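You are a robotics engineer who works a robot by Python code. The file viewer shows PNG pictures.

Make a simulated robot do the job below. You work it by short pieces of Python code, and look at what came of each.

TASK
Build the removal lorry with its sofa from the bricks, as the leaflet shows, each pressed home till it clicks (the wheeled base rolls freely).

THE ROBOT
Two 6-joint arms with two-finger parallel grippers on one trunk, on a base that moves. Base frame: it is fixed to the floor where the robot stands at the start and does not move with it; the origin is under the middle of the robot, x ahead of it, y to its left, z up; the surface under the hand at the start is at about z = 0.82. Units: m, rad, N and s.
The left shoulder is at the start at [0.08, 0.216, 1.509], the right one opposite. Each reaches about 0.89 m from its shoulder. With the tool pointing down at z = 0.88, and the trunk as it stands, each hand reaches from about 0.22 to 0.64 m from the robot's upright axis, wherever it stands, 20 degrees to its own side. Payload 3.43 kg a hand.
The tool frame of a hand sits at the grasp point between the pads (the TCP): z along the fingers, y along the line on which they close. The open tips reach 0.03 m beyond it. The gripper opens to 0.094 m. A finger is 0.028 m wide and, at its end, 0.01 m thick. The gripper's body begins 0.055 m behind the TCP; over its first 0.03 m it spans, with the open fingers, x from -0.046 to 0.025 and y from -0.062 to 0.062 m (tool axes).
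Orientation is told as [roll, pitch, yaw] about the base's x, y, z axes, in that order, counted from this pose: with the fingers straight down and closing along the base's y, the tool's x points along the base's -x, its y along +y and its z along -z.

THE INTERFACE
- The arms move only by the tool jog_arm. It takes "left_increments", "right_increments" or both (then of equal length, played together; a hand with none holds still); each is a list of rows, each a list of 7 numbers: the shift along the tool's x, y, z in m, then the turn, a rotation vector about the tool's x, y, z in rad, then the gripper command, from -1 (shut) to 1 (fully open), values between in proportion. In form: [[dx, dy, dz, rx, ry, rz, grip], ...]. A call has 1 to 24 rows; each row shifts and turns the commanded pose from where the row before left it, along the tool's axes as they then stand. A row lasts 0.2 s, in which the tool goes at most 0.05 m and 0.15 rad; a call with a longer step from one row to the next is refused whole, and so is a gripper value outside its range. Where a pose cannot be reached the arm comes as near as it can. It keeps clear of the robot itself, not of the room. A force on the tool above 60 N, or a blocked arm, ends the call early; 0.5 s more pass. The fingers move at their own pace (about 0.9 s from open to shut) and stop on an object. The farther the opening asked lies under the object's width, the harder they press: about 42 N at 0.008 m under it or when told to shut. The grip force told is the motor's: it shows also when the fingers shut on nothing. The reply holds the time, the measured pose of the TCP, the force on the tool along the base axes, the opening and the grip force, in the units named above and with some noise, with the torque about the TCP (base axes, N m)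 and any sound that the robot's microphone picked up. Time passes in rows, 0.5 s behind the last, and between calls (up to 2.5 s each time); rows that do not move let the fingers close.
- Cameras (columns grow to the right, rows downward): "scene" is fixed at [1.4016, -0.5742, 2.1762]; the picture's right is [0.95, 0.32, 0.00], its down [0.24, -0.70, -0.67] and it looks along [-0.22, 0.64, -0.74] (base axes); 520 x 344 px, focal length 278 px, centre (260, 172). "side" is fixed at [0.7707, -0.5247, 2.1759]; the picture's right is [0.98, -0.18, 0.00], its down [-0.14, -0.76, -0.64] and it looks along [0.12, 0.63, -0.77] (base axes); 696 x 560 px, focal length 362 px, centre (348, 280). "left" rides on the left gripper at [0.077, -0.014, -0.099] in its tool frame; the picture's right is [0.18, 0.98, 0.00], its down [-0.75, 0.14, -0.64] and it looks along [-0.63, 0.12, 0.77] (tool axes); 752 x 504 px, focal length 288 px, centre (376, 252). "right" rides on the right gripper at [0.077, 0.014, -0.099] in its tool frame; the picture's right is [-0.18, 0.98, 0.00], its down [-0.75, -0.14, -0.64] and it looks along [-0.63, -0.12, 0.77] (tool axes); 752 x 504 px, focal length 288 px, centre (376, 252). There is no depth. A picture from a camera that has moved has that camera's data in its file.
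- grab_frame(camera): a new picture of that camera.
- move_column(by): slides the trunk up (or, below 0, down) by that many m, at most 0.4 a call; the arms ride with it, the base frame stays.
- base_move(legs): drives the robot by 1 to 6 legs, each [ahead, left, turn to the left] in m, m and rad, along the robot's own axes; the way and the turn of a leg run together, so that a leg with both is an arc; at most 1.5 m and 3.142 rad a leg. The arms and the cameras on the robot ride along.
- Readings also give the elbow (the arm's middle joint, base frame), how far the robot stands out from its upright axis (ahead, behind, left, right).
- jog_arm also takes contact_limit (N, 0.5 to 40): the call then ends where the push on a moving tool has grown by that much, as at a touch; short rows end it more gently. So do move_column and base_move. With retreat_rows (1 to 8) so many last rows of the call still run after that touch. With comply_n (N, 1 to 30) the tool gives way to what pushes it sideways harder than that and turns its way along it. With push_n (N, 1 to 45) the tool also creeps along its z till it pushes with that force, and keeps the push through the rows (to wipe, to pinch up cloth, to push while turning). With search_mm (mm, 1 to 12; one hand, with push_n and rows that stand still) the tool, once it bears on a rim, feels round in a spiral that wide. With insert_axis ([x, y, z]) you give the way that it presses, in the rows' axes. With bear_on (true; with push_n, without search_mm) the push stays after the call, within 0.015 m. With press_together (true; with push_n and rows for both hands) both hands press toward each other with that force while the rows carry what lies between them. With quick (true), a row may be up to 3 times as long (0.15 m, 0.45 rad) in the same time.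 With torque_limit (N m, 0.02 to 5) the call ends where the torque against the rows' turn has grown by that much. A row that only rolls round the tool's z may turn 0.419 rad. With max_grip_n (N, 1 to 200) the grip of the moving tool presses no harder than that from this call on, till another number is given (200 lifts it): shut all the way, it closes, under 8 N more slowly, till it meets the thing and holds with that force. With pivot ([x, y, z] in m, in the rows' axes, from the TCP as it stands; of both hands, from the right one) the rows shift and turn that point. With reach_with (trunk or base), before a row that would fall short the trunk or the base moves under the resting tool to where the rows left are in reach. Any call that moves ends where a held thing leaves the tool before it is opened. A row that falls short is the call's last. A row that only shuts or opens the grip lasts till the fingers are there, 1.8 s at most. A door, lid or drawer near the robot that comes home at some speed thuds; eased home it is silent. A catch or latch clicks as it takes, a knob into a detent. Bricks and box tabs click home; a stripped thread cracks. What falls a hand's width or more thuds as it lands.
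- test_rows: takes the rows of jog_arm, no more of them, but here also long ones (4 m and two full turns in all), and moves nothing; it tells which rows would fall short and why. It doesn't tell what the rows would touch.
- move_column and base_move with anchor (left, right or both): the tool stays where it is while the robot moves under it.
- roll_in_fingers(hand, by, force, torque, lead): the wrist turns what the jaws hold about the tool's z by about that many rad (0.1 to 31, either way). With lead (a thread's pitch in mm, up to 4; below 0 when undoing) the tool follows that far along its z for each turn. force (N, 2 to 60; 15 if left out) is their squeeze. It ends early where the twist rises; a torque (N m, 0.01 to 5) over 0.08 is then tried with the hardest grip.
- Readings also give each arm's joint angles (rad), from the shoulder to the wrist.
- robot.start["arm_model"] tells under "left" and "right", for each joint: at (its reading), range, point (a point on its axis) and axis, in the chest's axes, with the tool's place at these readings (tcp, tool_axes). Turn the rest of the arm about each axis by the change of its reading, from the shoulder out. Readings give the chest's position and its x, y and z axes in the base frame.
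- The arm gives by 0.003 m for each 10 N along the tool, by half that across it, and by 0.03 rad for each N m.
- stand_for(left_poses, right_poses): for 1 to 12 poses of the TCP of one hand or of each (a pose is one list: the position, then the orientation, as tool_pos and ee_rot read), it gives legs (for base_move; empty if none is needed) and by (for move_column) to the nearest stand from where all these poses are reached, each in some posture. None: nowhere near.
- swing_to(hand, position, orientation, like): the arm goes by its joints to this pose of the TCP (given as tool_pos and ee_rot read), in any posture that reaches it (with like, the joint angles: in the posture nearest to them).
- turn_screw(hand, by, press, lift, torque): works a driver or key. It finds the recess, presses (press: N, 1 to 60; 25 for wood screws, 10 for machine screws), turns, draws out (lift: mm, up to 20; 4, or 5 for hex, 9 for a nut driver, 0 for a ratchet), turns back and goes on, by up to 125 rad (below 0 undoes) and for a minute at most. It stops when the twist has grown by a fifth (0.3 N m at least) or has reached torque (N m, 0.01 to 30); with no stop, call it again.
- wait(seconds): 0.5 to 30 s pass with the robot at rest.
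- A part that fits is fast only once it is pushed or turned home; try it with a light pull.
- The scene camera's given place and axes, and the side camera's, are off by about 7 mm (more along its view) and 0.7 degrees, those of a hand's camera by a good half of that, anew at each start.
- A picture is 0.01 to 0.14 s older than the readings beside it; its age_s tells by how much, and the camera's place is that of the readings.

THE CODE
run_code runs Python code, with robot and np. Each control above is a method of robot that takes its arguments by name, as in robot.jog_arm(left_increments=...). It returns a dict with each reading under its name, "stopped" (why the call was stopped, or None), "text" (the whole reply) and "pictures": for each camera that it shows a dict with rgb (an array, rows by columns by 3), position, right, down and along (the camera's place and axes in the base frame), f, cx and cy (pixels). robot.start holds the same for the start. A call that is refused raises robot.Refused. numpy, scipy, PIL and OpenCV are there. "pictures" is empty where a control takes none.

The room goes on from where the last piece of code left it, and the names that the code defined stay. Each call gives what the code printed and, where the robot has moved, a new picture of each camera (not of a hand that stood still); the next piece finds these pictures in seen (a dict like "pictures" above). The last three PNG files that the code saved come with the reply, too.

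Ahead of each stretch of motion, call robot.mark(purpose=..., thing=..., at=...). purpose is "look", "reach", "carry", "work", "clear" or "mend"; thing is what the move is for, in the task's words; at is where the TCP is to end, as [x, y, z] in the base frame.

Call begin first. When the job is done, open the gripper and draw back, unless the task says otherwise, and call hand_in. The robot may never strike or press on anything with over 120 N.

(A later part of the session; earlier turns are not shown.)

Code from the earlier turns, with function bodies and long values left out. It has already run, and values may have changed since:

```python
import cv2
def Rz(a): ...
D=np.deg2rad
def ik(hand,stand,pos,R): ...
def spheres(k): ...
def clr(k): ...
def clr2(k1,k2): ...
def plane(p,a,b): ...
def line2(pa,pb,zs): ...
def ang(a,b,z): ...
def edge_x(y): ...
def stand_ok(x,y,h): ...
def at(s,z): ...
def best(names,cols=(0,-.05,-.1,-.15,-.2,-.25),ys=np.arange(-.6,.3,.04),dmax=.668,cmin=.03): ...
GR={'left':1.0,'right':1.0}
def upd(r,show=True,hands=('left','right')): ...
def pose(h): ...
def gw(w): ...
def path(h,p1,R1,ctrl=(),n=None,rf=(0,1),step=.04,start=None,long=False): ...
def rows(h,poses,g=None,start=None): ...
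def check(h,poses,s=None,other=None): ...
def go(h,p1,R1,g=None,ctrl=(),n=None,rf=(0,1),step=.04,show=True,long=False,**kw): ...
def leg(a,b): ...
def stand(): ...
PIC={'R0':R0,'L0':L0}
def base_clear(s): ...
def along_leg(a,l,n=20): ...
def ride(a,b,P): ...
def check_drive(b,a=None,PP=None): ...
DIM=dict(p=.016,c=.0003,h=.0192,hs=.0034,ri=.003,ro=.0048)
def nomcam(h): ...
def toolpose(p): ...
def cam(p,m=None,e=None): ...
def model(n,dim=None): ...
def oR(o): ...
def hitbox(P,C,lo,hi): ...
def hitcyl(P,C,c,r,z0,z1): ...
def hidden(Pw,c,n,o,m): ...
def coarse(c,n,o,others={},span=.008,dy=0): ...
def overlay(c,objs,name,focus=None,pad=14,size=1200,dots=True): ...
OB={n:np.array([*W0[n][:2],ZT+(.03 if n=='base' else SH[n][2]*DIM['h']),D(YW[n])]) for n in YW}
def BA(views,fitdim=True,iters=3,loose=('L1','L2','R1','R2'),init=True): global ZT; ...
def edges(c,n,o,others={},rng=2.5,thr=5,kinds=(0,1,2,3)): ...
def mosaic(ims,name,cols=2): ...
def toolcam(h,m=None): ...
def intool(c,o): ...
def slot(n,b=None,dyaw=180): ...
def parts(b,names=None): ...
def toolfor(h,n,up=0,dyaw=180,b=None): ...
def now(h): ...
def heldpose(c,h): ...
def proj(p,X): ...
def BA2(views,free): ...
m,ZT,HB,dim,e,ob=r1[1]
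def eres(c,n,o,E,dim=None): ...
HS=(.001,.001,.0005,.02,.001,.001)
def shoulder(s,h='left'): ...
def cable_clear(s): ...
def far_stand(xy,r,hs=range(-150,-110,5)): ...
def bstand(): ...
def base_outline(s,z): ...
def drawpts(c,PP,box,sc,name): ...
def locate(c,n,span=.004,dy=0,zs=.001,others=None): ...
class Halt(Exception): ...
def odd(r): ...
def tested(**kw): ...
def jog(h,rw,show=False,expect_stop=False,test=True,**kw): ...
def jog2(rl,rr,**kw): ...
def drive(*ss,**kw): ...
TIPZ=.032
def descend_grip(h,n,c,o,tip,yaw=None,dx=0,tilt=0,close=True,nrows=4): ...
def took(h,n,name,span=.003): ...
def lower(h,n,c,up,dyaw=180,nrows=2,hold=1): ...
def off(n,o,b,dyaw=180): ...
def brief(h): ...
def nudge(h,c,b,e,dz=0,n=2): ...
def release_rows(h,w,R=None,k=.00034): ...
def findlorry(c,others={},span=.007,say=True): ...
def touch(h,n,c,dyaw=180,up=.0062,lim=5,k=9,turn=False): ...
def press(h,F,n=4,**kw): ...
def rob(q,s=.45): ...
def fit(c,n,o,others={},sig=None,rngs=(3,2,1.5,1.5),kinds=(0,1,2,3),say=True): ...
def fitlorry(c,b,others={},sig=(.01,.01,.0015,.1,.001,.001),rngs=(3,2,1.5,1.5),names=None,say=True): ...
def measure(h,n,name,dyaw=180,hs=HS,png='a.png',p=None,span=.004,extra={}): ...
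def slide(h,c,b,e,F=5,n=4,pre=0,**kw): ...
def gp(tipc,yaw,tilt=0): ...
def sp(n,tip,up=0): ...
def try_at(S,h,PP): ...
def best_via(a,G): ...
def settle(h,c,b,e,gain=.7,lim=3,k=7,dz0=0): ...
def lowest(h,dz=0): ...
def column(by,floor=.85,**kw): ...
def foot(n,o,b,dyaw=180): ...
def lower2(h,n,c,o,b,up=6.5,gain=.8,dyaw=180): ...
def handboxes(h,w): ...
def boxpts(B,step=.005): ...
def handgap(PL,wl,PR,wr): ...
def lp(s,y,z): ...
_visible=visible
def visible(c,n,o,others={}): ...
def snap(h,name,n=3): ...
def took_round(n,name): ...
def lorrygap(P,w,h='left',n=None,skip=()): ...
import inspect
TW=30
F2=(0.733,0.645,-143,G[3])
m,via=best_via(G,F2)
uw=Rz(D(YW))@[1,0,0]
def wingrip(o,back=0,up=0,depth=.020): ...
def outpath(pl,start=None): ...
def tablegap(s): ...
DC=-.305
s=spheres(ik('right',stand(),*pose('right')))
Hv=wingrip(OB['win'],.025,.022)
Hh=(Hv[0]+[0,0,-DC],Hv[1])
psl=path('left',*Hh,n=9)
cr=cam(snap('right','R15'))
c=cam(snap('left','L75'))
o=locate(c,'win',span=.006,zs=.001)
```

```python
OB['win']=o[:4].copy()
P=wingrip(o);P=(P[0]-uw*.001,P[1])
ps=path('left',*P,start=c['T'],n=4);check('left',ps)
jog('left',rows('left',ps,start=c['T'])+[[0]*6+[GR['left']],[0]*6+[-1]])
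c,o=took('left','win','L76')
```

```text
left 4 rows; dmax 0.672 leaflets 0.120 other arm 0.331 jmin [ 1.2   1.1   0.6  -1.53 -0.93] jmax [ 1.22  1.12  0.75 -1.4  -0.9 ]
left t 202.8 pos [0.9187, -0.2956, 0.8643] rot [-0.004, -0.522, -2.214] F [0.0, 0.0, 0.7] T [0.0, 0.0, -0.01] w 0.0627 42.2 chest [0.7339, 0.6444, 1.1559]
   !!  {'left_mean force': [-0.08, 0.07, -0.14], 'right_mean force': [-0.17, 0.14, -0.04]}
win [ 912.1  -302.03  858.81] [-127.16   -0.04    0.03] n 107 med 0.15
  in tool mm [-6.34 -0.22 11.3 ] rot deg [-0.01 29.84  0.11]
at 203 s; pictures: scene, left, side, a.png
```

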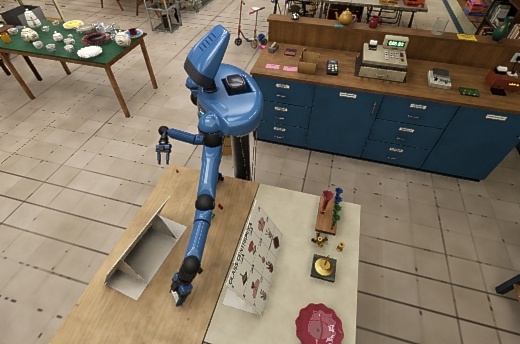

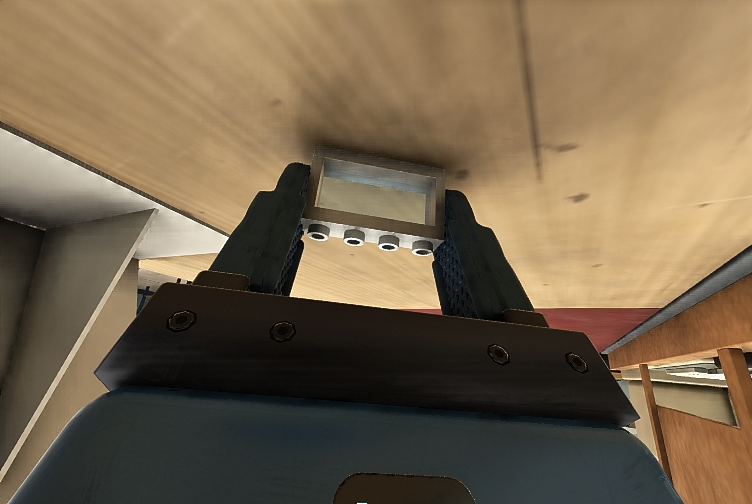

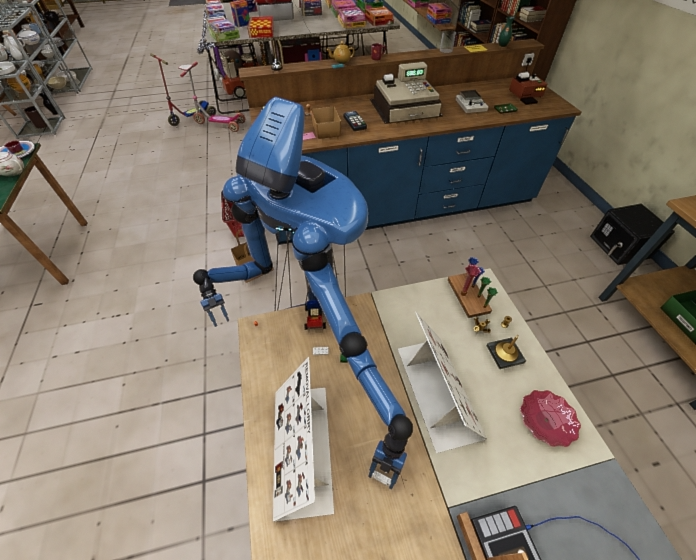

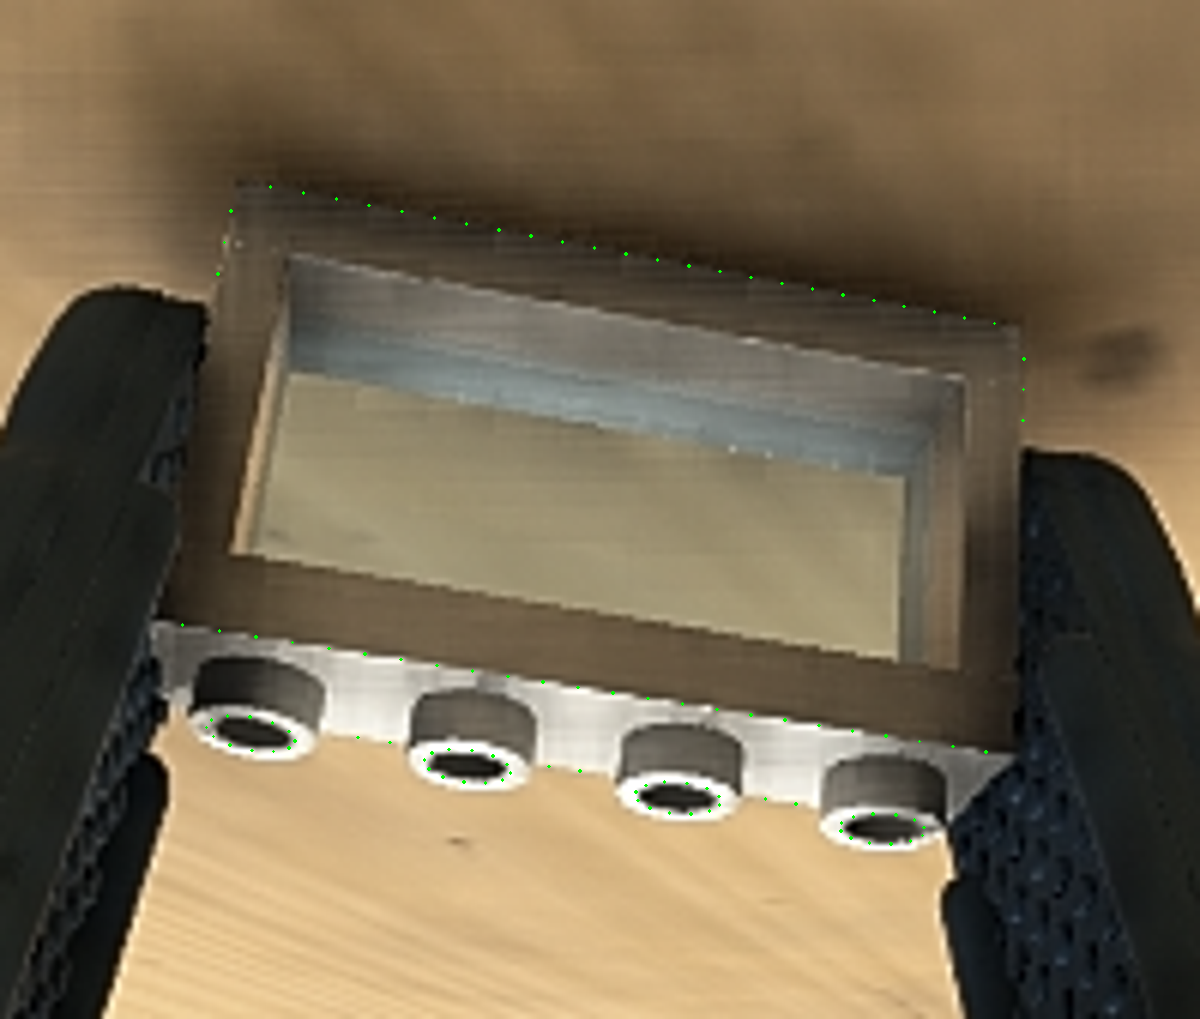

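```python
WIN0=OB.pop('win')
a=bstand();G2=(.73,.795,-102,-.03);a2=(*a[:3],-.03)
ss=along_leg(a2,leg(a2,G2));print(np.round([base_clear(s) for s in ss],3),np.round([cable_clear(s) for s in ss],3))
B=gp([.84,.10,.985],-108,TW)
ks=[ik('left',s,*B) for s in ss];print('d',max(k['d'] for k in ks),'r',min(k['r'] for k in ks),'j',np.array([k['j'] for k in ks]).min(0),np.array([k['j'] for k in ks]).max(0),'clr',min(clr(k) for k in ks),'elbow z',min(k['el'][2] for k in ks))
PRr=[ride(a,s,pose('right')) for s in ss]
print('right',min(clr(ik('right',s,*P)) for s,P in zip(ss,PRr)),min(clr2(k,ik('right',s,*P)) for k,s,P in zip(ks,ss,PRr)),PRr[-1][0])
st=ride(a,a2,pose('left'));ps=path('left',*B,start=st,ctrl=[[.90,-.08,1.1]]);check('left',ps,s=a2,other=[PRr[0]]*len(ps))
print(try_at(a2,'left',ps))
```

```text
[0.045 0.044 0.043 0.041 0.039 0.036 0.032 0.027 0.023 0.021 0.02  0.022 0.025 0.029 0.036 0.043 0.051 0.061 0.071 0.082 0.093] [0.023 0.03  0.037 0.045 0.053 0.061 0.069 0.078 0.087 0.096 0.105 0.114 0.124 0.134 0.144 0.154 0.164 0.175 0.185 0.196 0.207]
d 0.5443482624983623 r 0.22248859677532265 j [ 0.10588226 -0.35356717  1.52208318 -1.46815662 -0.63021425] [ 1.27628699  0.30778969  2.24281059 -1.3173213  -0.2088945 ] clr 0.09692143603671444 elbow z 1.114500318176085
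right 0.354855013775217 0.24284620461620088 [0.53758662 0.41842492 1.1091    ]
left 13 rows; dmax 0.657 leaflets 0.083 other arm 0.243 jmin [ 1.2  -0.35  0.79 -1.72 -0.88] jmax [ 1.28  1.02  2.24 -1.47 -0.63]
left hand would fall short: row 12, 13 (row 12: the arm would meet the robot's body; short by 0.024 m and 0.017 rad; the last pose is in reach with the trunk moved by -0.1 m; with reach_with the robot looks for a place from which
at 203 s; pictures: scene, side
```

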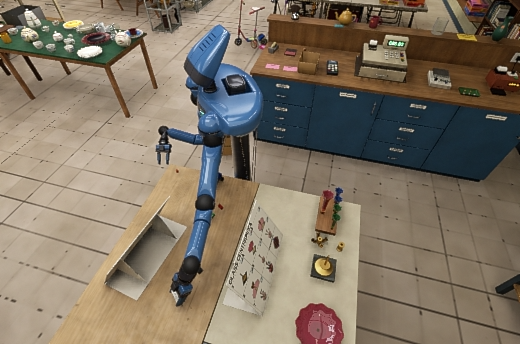

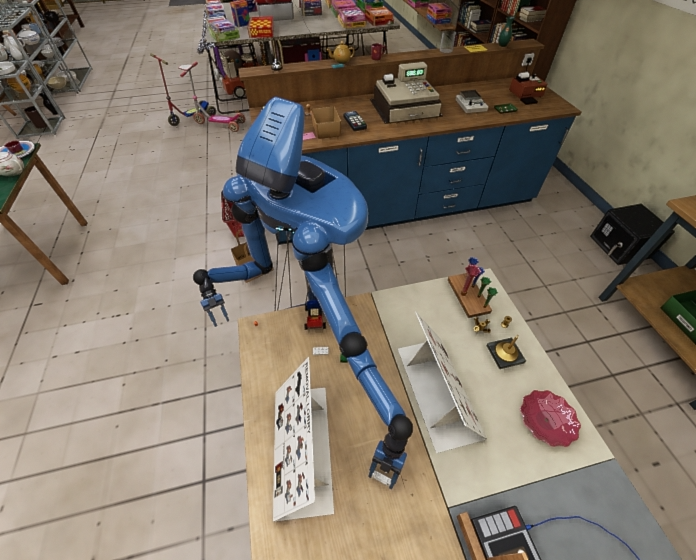

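```python
bb=[]
for f in(.3,.4,.5,.6):
    for x in np.arange(.67,.74,.01):
        for y in np.arange(.68,.78,.01):
            v=(x,y,a2[2]+f*(G2[2]-a2[2]),-.03);m=min(base_clear(s) for s in along_leg(a2,leg(a2,v),6)+along_leg(v,leg(v,G2),6))
            bb.append((min(m,.044)-.05*(np.hypot(x-a[0],y-a[1])+np.hypot(x-G2[0],y-G2[1])),m,v))
_,m,via2=max(bb);print(m,np.round(via2,3))
ss=along_leg(a2,leg(a2,via2))+along_leg(via2,leg(via2,G2))
B=gp([.865,.02,1.0],-112,TW)
ks=[ik('left',s,*B) for s in ss];print('d',max(k['d'] for k in ks),'r',min(k['r'] for k in ks),'clr',min(clr(k) for k in ks))
ps=path('left',*B,start=st,ctrl=[[.90,-.10,1.1]]);check('left',ps,s=a2,other=[PRr[0]]*len(ps))
print(try_at(a2,'left',ps));print([try_at(s,'left',[B]) for s in ss[::8]+[ss[-1]]])
```

```text
0.04518039955239086 [   0.73     0.77  -122.505   -0.03 ]
d 0.6072436250501997 r 0.31154431345569306 clr 0.08593477602488192
left 11 rows; dmax 0.657 leaflets 0.086 other arm 0.331 jmin [ 1.2  -0.09  0.78 -1.7  -0.88] jmax [ 1.28  1.02  2.06 -1.48 -0.67]
every row is in reach
['every row is in reach', 'every row is in reach', 'every row is in reach', 'every row is in reach', 'every row is in reach', 'every row is in reach', 'every row is in reach']
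at 203 s; pictures: scene, side
```

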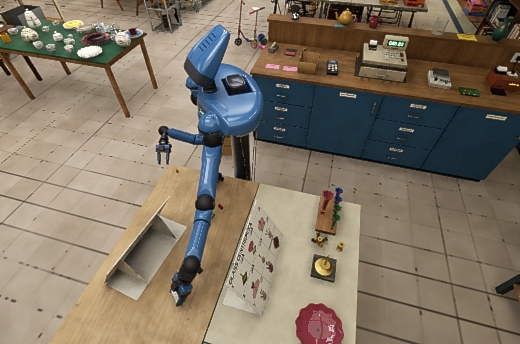

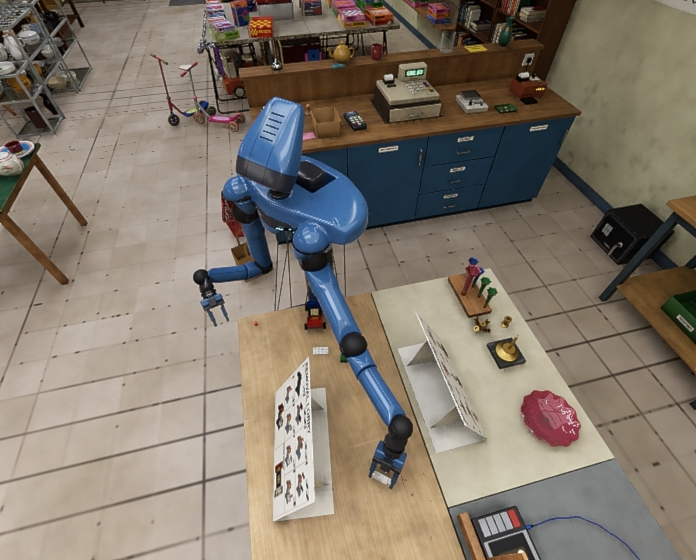

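```python
robot.mark(purpose='carry',thing='window brick',at=[float(v) for v in toolfor('left','win')[0]])
column(-.03-bstand()[3])
ps=path('left',*B,ctrl=[[.90,-.10,1.1]]);jog('left',rows('left',ps))
drive(via2,G2,anchor='left')
cr=cam(snap('right','R16'));b=findlorry(cr);overlay(cr,parts(b),'a.png',pad=25)
```

```text
left t 207.2 pos [0.9183, -0.295, 1.186] rot [-0.004, -0.522, -2.214] F [-0.2, -0.1, 1.7] T [0.01, -0.04, 0.0] w 0.0627 41.5 chest [0.7331, 0.6435, 1.4791]
left t 209.9 pos [0.8723, 0.0347, 1.0285] rot [0.002, -0.528, -1.958] F [-0.1, -0.7, 0.8] T [-0.02, -0.01, 0.0] w 0.0627 42.1 chest [0.7329, 0.6437, 1.4789]
left t 216.5 pos [0.8686, 0.0323, 1.0286] rot [0.002, -0.524, -1.96] F [-1.2, -0.4, -0.6] T [0.02, 0.01, 0.02] w 0.0627 42.6 chest [0.7278, 0.7954, 1.4782]
[   0.725    0.795 -102.273   -0.03 ] room 0.095 cable 0.207
lorry [777.13 377.5  850.52] [83.19 -0.03  0.01] {'base': (91, 0.42), 'red24': (24, 0.14), 'blue24': (56, 0.3), 'tan': (105, 0.3), 'tile': (19, 0.14), 'blue14': (114, 0.24), 'red14': (106, 0.3), 'rr2': (33, 0.37), 'rr1': (34, 0.36)}
at 217 s; pictures: scene, right, left, side, a.png
```

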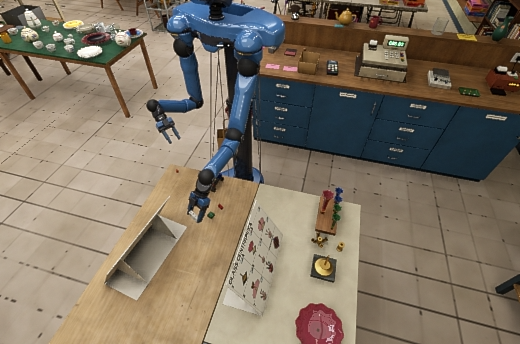

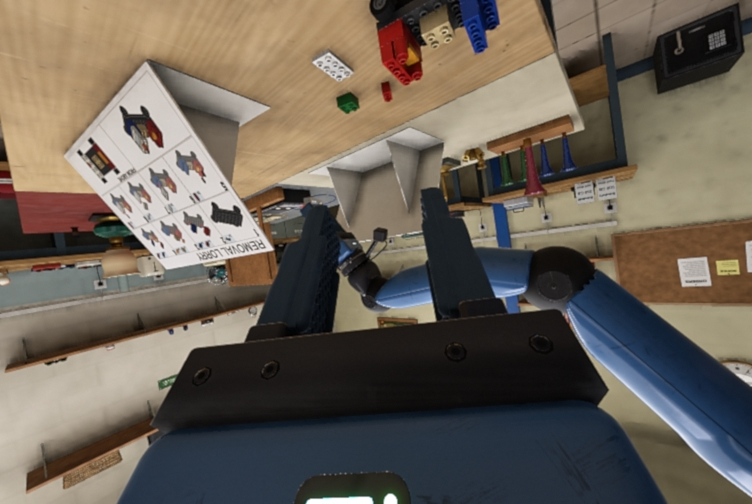

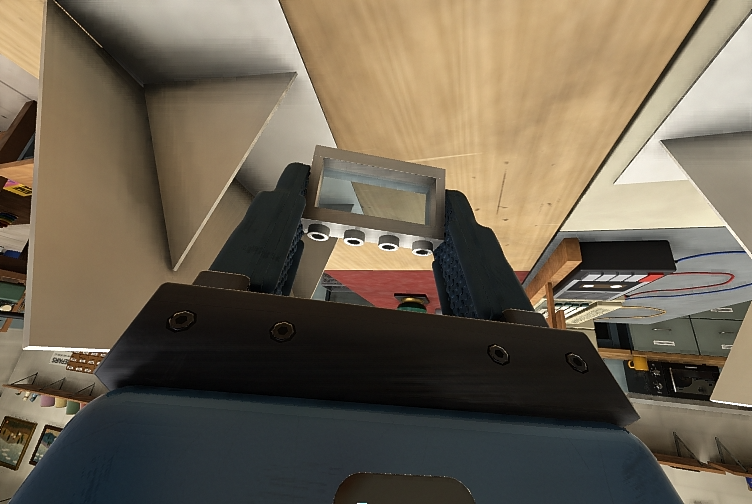

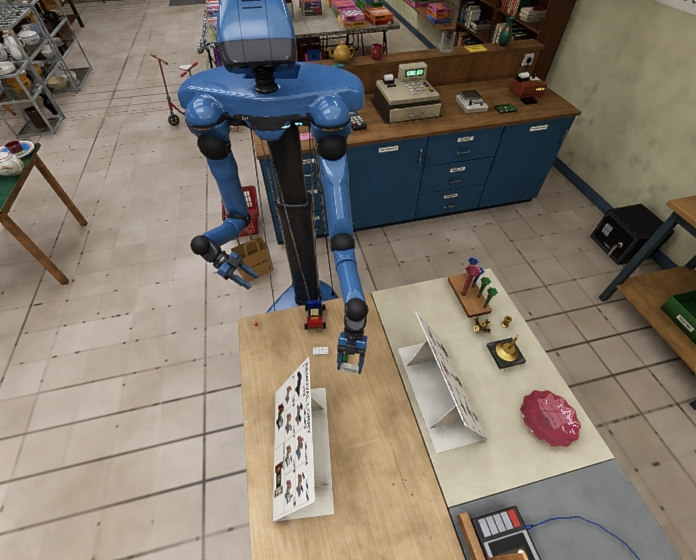

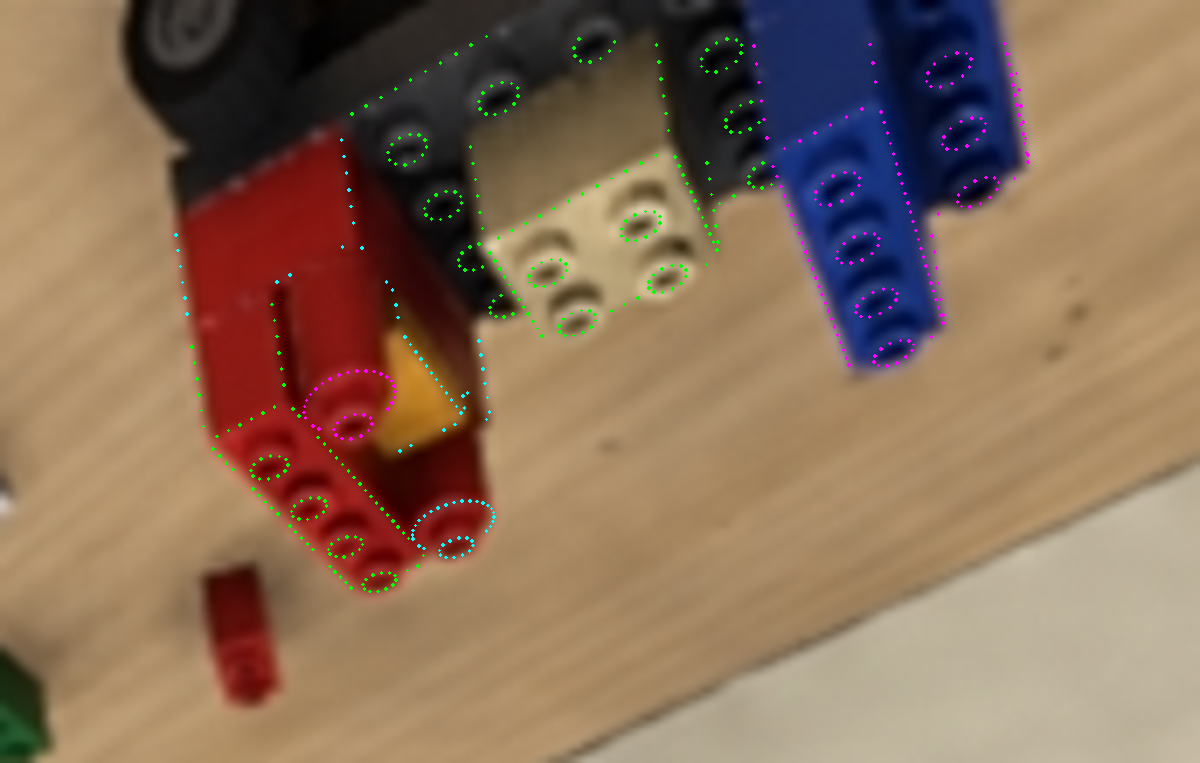

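```python
OB['base']=np.array([.7758,.3782,.8504,D(83.17)]);LA=83.17
HOLD=lambda: gp(lp(-.048,.033,.0025),LA-90,50)
Ph=HOLD();Pp=(Ph[0]-.03*Ph[1][:,2],Ph[1])
p1,R1=toolfor('left','win',.027);p1=p1+oR(OB['base'])@[.006,0,0]
psl=path('left',p1,R1,ctrl=[[.86,.33,1.0],p1+[.01,0,.055]],rf=(0,.8),n=15)
psr=path('right',*Pp,ctrl=[Pp[0]-.09*Pp[1][:,2]],rf=(0,.8),n=15)
check('left',psl,other=psr);check('right',psr,other=psl)
print([round(handgap(a_,.064,b_,.046),3) for a_,b_ in zip(psl,psr)],[lorrygap(P,.064,n='win') for P in psl[-6:]],[lorrygap(P,.046,'right') for P in psr[-3:]],lorrygap(Ph,.046,'right'),handgap(toolfor('left','win'),.08,Ph,.032))
print(tested(left_increments=rows('left',psl),right_increments=rows('right',psr)))
# refine heights from the close side view
d0=dict(DIM);
for hh,hs_ in[(d0['h'],d0['hs']),(.0192,.0042),(.0192,.0046),(.0190,.0046),(.0192,.005)]:
    DIM.update(h=hh,hs=hs_);print(hh,hs_)
    for k in('L74','L75','L76'): fit(cam(PIC[k]),'win',WIN0+([0,0,0,0] if k!='L76' else [-.001,.001,.002,0]),{},sig=[.01,.01,.004,.2,.003,.003])
DIM.update(d0)
```

```text
left 15 rows; dmax 0.598 leaflets 0.085 other arm 0.056 jmin [-0.6  -0.52  1.24 -1.39 -0.36] jmax [ 0.18  0.52  2.22 -1.21  0.75]
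right 15 rows; dmax 0.608 leaflets 0.225 other arm 0.056 jmin [-0.29 -0.13  1.17 -1.76 -1.61] jmax [ 0.15  0.18  2.18 -1.28 -1.1 ]
[np.float64(0.366), np.float64(0.338), np.float64(0.304), np.float64(0.272), np.float64(0.241), np.float64(0.213), np.float64(0.188), np.float64(0.166), np.float64(0.142), np.float64(0.118), np.float64(0.1), np.float64(0.084), np.float64(0.073), np.float64(0.063), np.float64(0.057)] [0.0596, 0.0554, 0.0471, 0.0344, 0.0172, 0.0075] [0.0348, 0.0227, 0.0169] 0.0008 0.042789518792675396
every row is in reach
0.018913784356744394 0.00417202541573046
win [ 912.89 -300.9   857.91] [-127.53   -0.03    0.07] n 157 med 0.14
win [ 913.19 -303.05  856.31] [-127.19   -0.01    0.01] n 134 med 0.15
win [ 912.11 -302.    858.82] [-127.17   -0.05    0.01] n 108 med 0.14
0.0192 0.0042
win [ 912.71 -302.71  856.78] [-127.24    0.06    0.  ] n 157 med 0.13
win [ 913.13 -303.13  856.24] [-127.16   -0.     -0.09] n 131 med 0.16
win [ 911.55 -303.05  858.33] [-127.     0.    -0.1] n 107 med 0.16
0.0192 0.0046
win [ 912.59 -303.71  855.95] [-127.09    0.06   -0.01] n 157 med 0.13
win [ 913.06 -303.23  855.97] [-127.03    0.03   -0.07] n 132 med 0.24
win [ 911.22 -303.61  857.84] [-126.97    0.04    0.01] n 107 med 0.26
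0.019 0.0046
win [ 912.73 -302.33  856.82] [-127.29    0.03    0.05] n 157 med 0.12
win [ 913.11 -303.16  856.03] [-127.18    0.01    0.01] n 133 med 0.24
win [ 911.57 -302.98  858.11] [-127.1     0.      0.08] n 107 med 0.26
0.0192 0.005
win [ 912.48 -304.67  855.13] [-126.93    0.1    -0.01] n 156 med 0.14
win [ 913.06 -303.21  855.74] [-126.36    0.05    0.01] n 134 med 0.37
win [ 910.8  -304.23  857.28] [-127.02    0.06    0.09] n 105 med 0.58
at 217 s; pictures: scene, side
```

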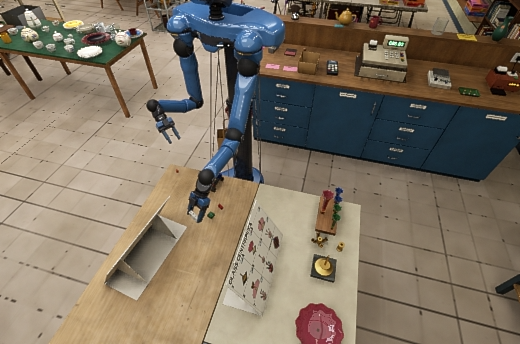

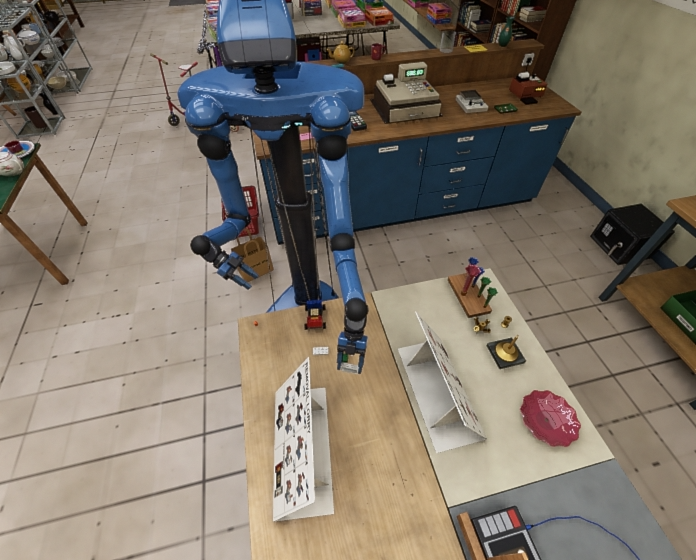

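```python
jog2(rows('left',psl)+[[0]*6+[-1]],rows('right',psr)+[[0]*6+[GR['right']]])
cr=cam(snap('right','R17'));br=findlorry(cr);overlay(cr,parts(br),'b.png',pad=45)
c,o,b=measure('left','win','L77',hs=HS,span=.006)
```

```text
left t 219.9 pos [0.7877, 0.4527, 0.941] rot [-0.007, -0.524, -1.682] F [0.4, 0.1, -1.2] T [0.0, 0.0, 0.01] w 0.0627 42.4 chest [0.7282, 0.7955, 1.4782]
right t 219.9 pos [0.6909, 0.3389, 0.8937] rot [-0.002, -0.874, -0.121] F [-0.5, -0.8, -0.8] T [0.04, 0.0, -0.04] w 0.0461 0.0 chest [0.7282, 0.7955, 1.4782]
lorry [778.16 376.75 850.87] [83.2  -0.01 -0.04] {'base': (76, 0.47), 'red24': (20, 0.13), 'blue24': (28, 0.23), 'tan': (4, 0.3), 'blue14': (45, 0.26), 'red14': (34, 0.3), 'rr1': (31, 0.36)}
win [787.14 443.39 934.95] [-96.64  -0.22  -0.14] n 107 med 0.13
  in tool mm [-6.14 -0.27 11.1 ] rot deg [-0.03 29.85  0.04]
lorry [775.99 377.7  850.81] [83.17  0.01  0.01] {'blue24': (93, 0.21), 'blue14': (2, 0.45), 'red14': (34, 0.3)}
  part minus slot (lorry axes) mm [10.63 -3.25 26.56] foot [10.54 -3.11 26.56] rot deg [0.21 0.13 0.2 ]
at 220 s; pictures: scene, right, left, side, b.png, a.png
```

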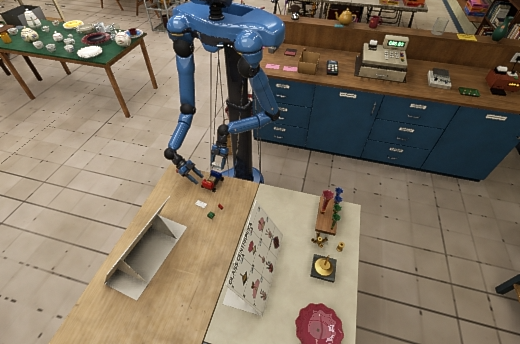

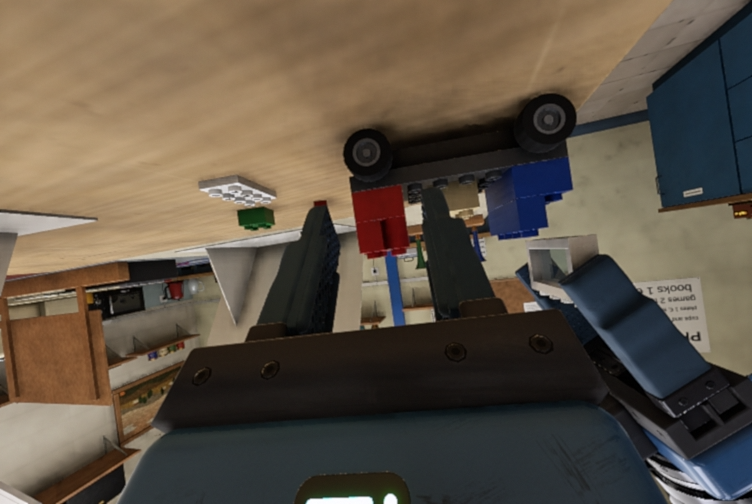

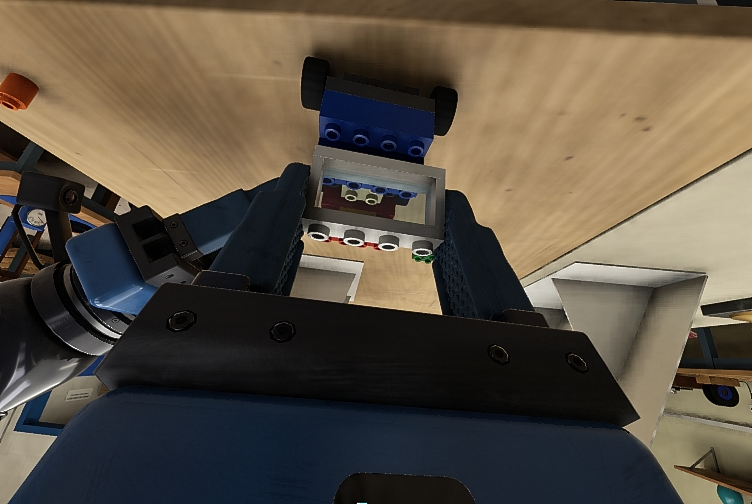

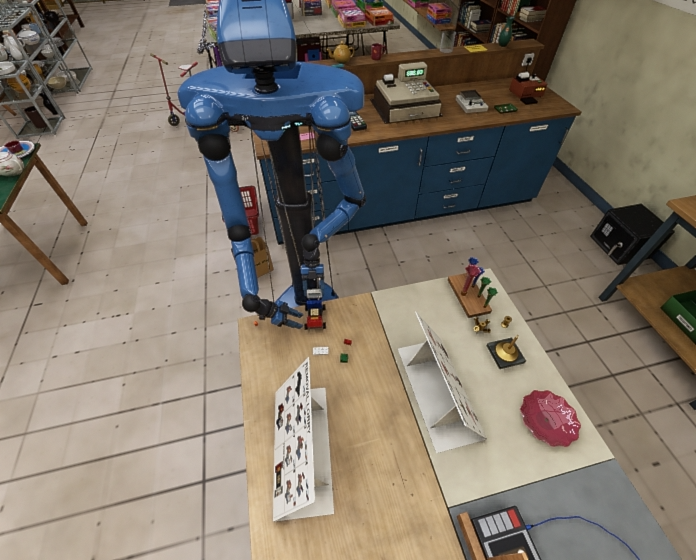

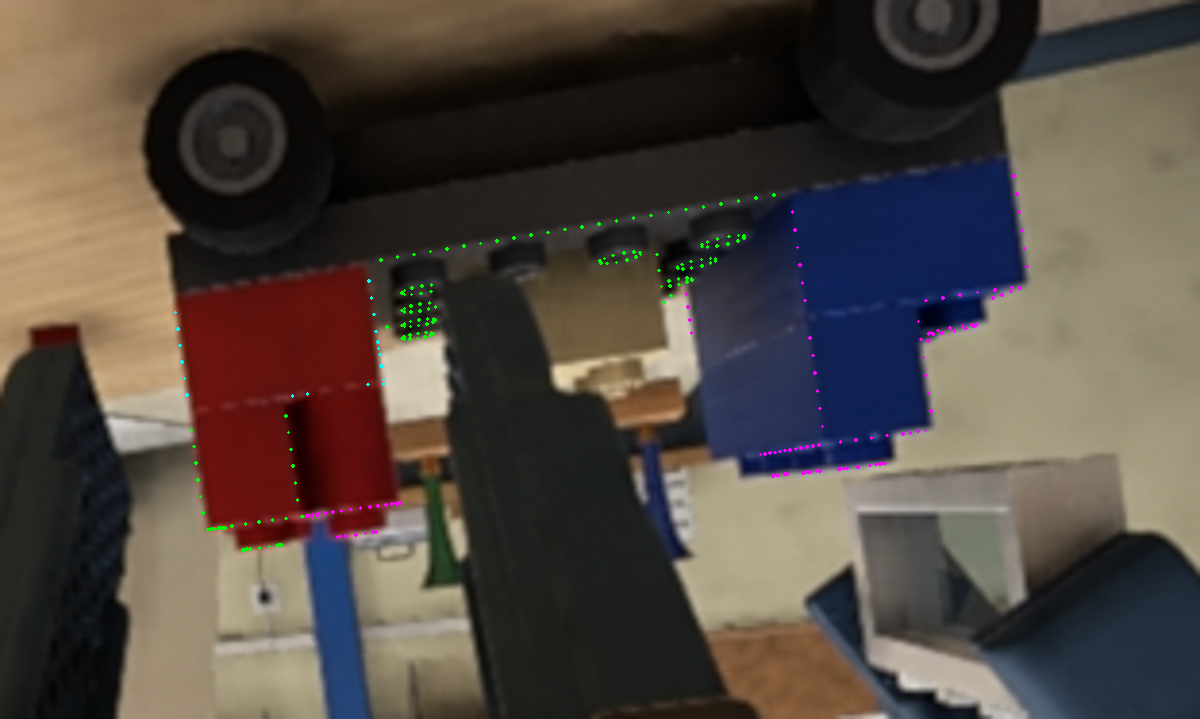

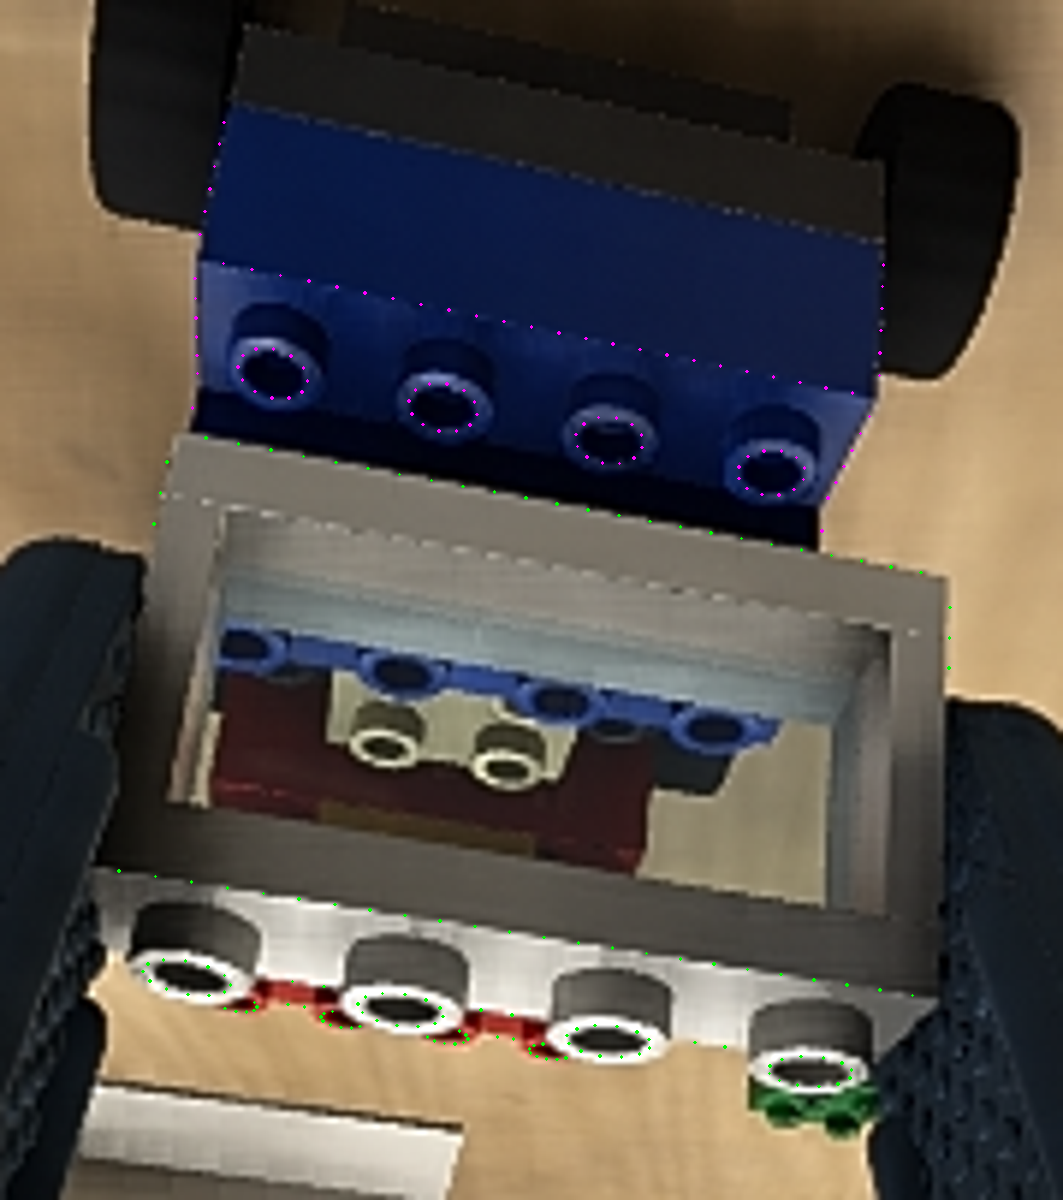

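```python
bk=OB['base'].copy();OB['base']=np.array([.7767,.3771,.8507,D(83.18)]);Ph=HOLD();OB['base']=bk
psr=path('right',*Ph,start=cr['T'],n=4)
e=foot('win',o,b);d=c['T'][1].T@(oR(b)@(np.array([2.8-e[0],-e[1]*.9,10-e[2]])/1e3))
rl=[[*map(float,d*f),0,0,0,-1] for f in(.2,.35,.3,.15)]+[[0]*6+[-1]]*2
rr=rows('right',psr,start=cr['T'])+[[0]*6+[GR['right']],[0]*6+[gw(.0285)]]
robot.mark(purpose='reach',thing='lorry (hold it by the sofa end)',at=[float(v) for v in Ph[0]])
jog2(rl,rr)
cr=cam(snap('right','R18'));br=findlorry(cr)
c,o,b=measure('left','win','L78',hs=HS,span=.004);overlay(cr,{**parts(br)},'b.png',pad=45)
```

```text
left t 221.8 pos [0.7821, 0.4458, 0.9239] rot [-0.007, -0.524, -1.682] F [0.1, 0.2, 0.1] T [-0.04, -0.01, 0.01] w 0.0627 42.4 chest [0.7283, 0.7958, 1.4782]
   !!  {'left_mean force': [-0.2, -0.33, -0.03], 'right_mean force': [0.02, 0.08, 0.09]}
right t 221.8 pos [0.7142, 0.3366, 0.8753] rot [0.003, -0.87, -0.12] F [0.7, 0.2, 0.1] T [0.0, 0.0, 0.0] w 0.031 12.5 chest [0.7283, 0.7958, 1.4782]
   !!  {'left_mean force': [-0.2, -0.33, -0.03], 'right_mean force': [0.02, 0.08, 0.09]}
lorry [779.3  376.85 850.11] [83.44  0.   -0.01] {'base': (37, 0.64), 'red24': (3, 0.39), 'blue24': (29, 0.14), 'tan': (17, 0.28), 'blue14': (44, 0.24), 'red14': (19, 0.25), 'rr1': (11, 0.78)}
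win [781.86 435.89 919.06] [-96.71  -0.2   -0.18] n 107 med 0.15
  in tool mm [-6.17 -0.28 11.14] rot deg [-0.02 29.86  0.08]
lorry [775.12 377.66 851.59] [83.17 -0.   -0.01] {'blue24': (42, 0.12), 'red14': (80, 0.22), 'rr2': (32, 0.24), 'rr1': (34, 0.2)}
  part minus slot (lorry axes) mm [2.73 0.23 9.86] foot [2.6  0.36 9.86] rot deg [0.2  0.2  0.12]
at 222 s; pictures: scene, right, left, side, a.png, b.png
```

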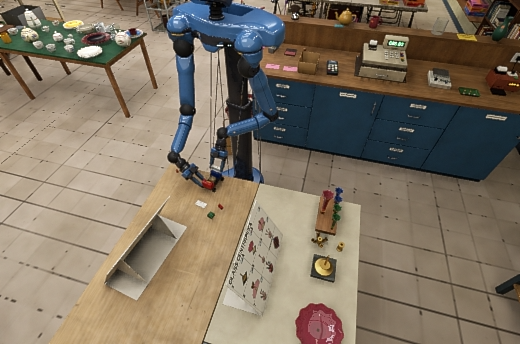

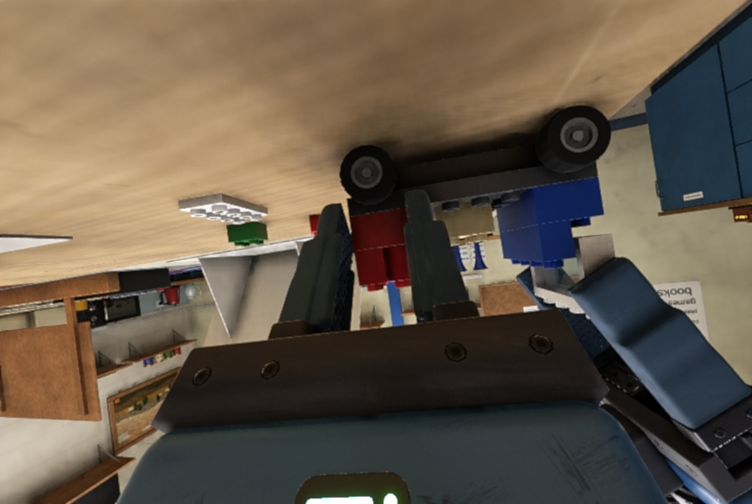

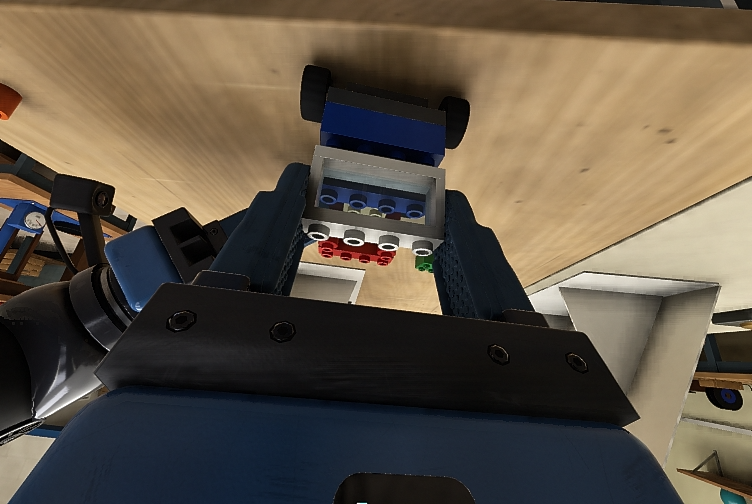

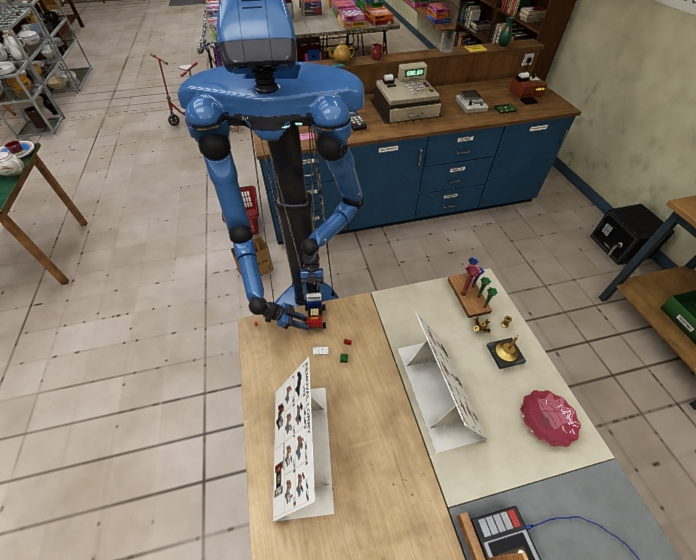

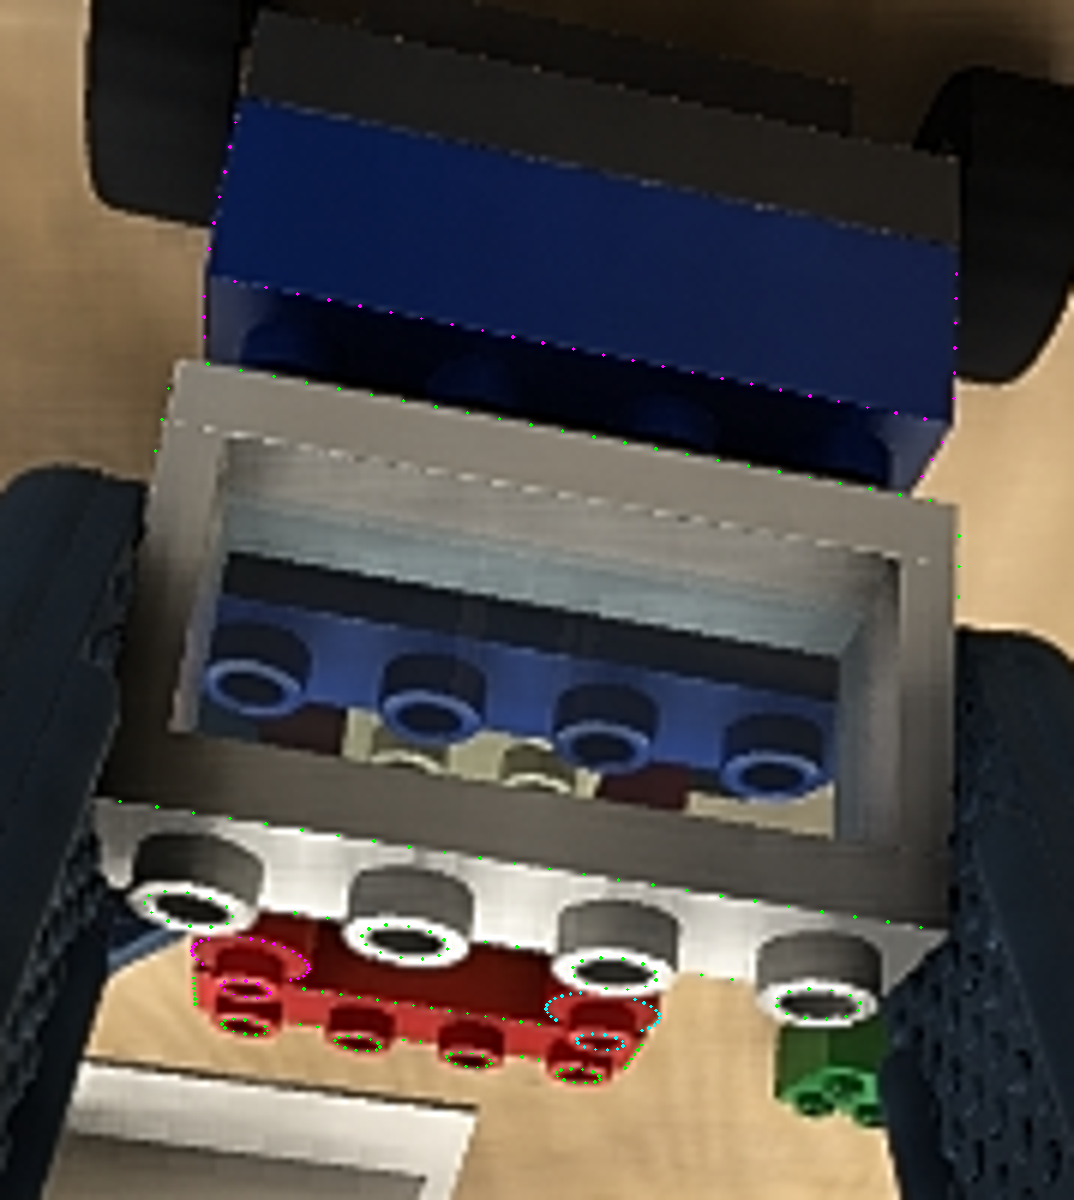

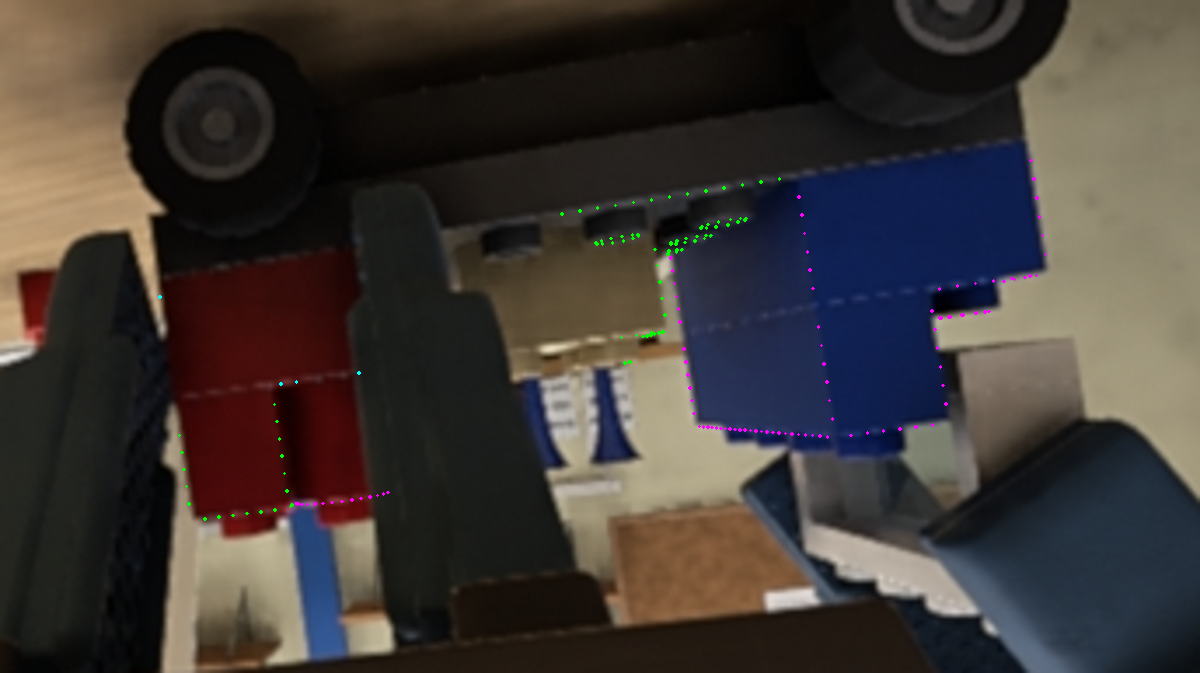

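```python
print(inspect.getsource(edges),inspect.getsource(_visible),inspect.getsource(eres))
def edgeoff(c,b,A,B,dirv,rng=4,m=9):
    # mm offset along dirv (lorry axes) of the strongest edge near segment A-B (mm, lorry frame)
    im=c['rgb'].astype(np.float32);t=np.arange(-rng,rng+1e-6,.05);A,B,dirv=map(np.array,(A,B,dirv))
    Q=np.array([A+(B-A)*f for f in np.linspace(0,1,m)])[:,None]+t[None,:,None]*dirv
    U=(proj(c,b[:3]+Q/1e3@oR(b).T)-.5).astype(np.float32);v=cv2.remap(im,U[...,0],U[...,1],cv2.INTER_CUBIC).mean(0)
    from scipy.ndimage import gaussian_filter1d
    g=np.linalg.norm(gaussian_filter1d(v,4,axis=0,order=1),axis=1);i=g.argmax();return round(float(t[i]),2),round(float(g[i]),2)
print('blue24 front',edgeoff(cr,b_:=br,[63.66,31.7,4],[63.66,31.7,17],[1,0,0]),'top',edgeoff(cr,br,[61.5,31.7,19.2],[63,31.7,19.2],[0,0,1],2))
print('win front',edgeoff(cr,br,[63.66,32.05,12],[63.66,32.05,19],[1,0,0]),'bottom',edgeoff(cr,br,[54,32.05,29.2],[63,32.05,29.2],[0,0,1],3))
print('win front',edgeoff(cr,br,[63.66,32.05,31.5],[63.66,32.05,39],[1,0,0]))
```

```text
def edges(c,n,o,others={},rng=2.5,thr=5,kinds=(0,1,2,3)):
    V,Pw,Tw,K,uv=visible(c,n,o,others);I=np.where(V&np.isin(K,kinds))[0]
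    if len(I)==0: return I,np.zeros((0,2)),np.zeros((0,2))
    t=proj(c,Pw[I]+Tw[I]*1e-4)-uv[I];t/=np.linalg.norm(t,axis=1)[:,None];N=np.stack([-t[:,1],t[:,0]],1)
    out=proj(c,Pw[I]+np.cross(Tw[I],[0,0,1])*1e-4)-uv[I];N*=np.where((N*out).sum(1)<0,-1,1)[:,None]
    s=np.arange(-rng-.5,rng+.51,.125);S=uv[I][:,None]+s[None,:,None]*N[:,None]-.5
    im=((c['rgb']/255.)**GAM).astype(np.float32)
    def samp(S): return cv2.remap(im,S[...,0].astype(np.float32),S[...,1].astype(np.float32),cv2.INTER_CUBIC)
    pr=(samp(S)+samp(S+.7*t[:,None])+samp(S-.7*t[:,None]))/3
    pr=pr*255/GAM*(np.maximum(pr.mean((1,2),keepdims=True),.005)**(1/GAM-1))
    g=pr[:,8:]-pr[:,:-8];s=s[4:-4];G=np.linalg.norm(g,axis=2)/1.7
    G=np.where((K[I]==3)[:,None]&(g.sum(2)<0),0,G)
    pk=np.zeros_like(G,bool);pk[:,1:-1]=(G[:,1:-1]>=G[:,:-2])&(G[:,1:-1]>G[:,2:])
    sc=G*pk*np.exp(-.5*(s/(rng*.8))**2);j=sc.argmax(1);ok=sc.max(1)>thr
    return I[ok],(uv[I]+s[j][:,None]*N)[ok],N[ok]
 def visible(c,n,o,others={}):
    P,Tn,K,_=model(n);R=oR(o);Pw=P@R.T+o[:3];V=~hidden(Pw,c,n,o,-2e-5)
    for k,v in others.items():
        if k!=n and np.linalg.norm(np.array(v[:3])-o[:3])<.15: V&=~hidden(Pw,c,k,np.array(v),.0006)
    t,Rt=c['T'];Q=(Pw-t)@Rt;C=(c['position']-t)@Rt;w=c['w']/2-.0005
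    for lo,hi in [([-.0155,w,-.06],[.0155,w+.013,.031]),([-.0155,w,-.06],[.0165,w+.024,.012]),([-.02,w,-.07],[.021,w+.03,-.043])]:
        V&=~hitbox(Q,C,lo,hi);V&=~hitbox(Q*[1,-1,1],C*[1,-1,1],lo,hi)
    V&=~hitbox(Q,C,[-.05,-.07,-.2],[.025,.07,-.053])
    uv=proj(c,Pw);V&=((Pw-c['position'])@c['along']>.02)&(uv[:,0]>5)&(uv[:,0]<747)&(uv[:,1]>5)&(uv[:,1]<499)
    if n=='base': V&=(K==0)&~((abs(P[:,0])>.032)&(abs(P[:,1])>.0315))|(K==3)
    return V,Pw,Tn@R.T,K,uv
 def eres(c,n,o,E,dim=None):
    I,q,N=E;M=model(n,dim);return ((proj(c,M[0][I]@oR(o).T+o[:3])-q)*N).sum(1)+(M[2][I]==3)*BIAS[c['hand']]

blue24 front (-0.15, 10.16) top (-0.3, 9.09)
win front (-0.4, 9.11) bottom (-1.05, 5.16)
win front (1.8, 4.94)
at 222 s; pictures: none, as the robot has not moved
```

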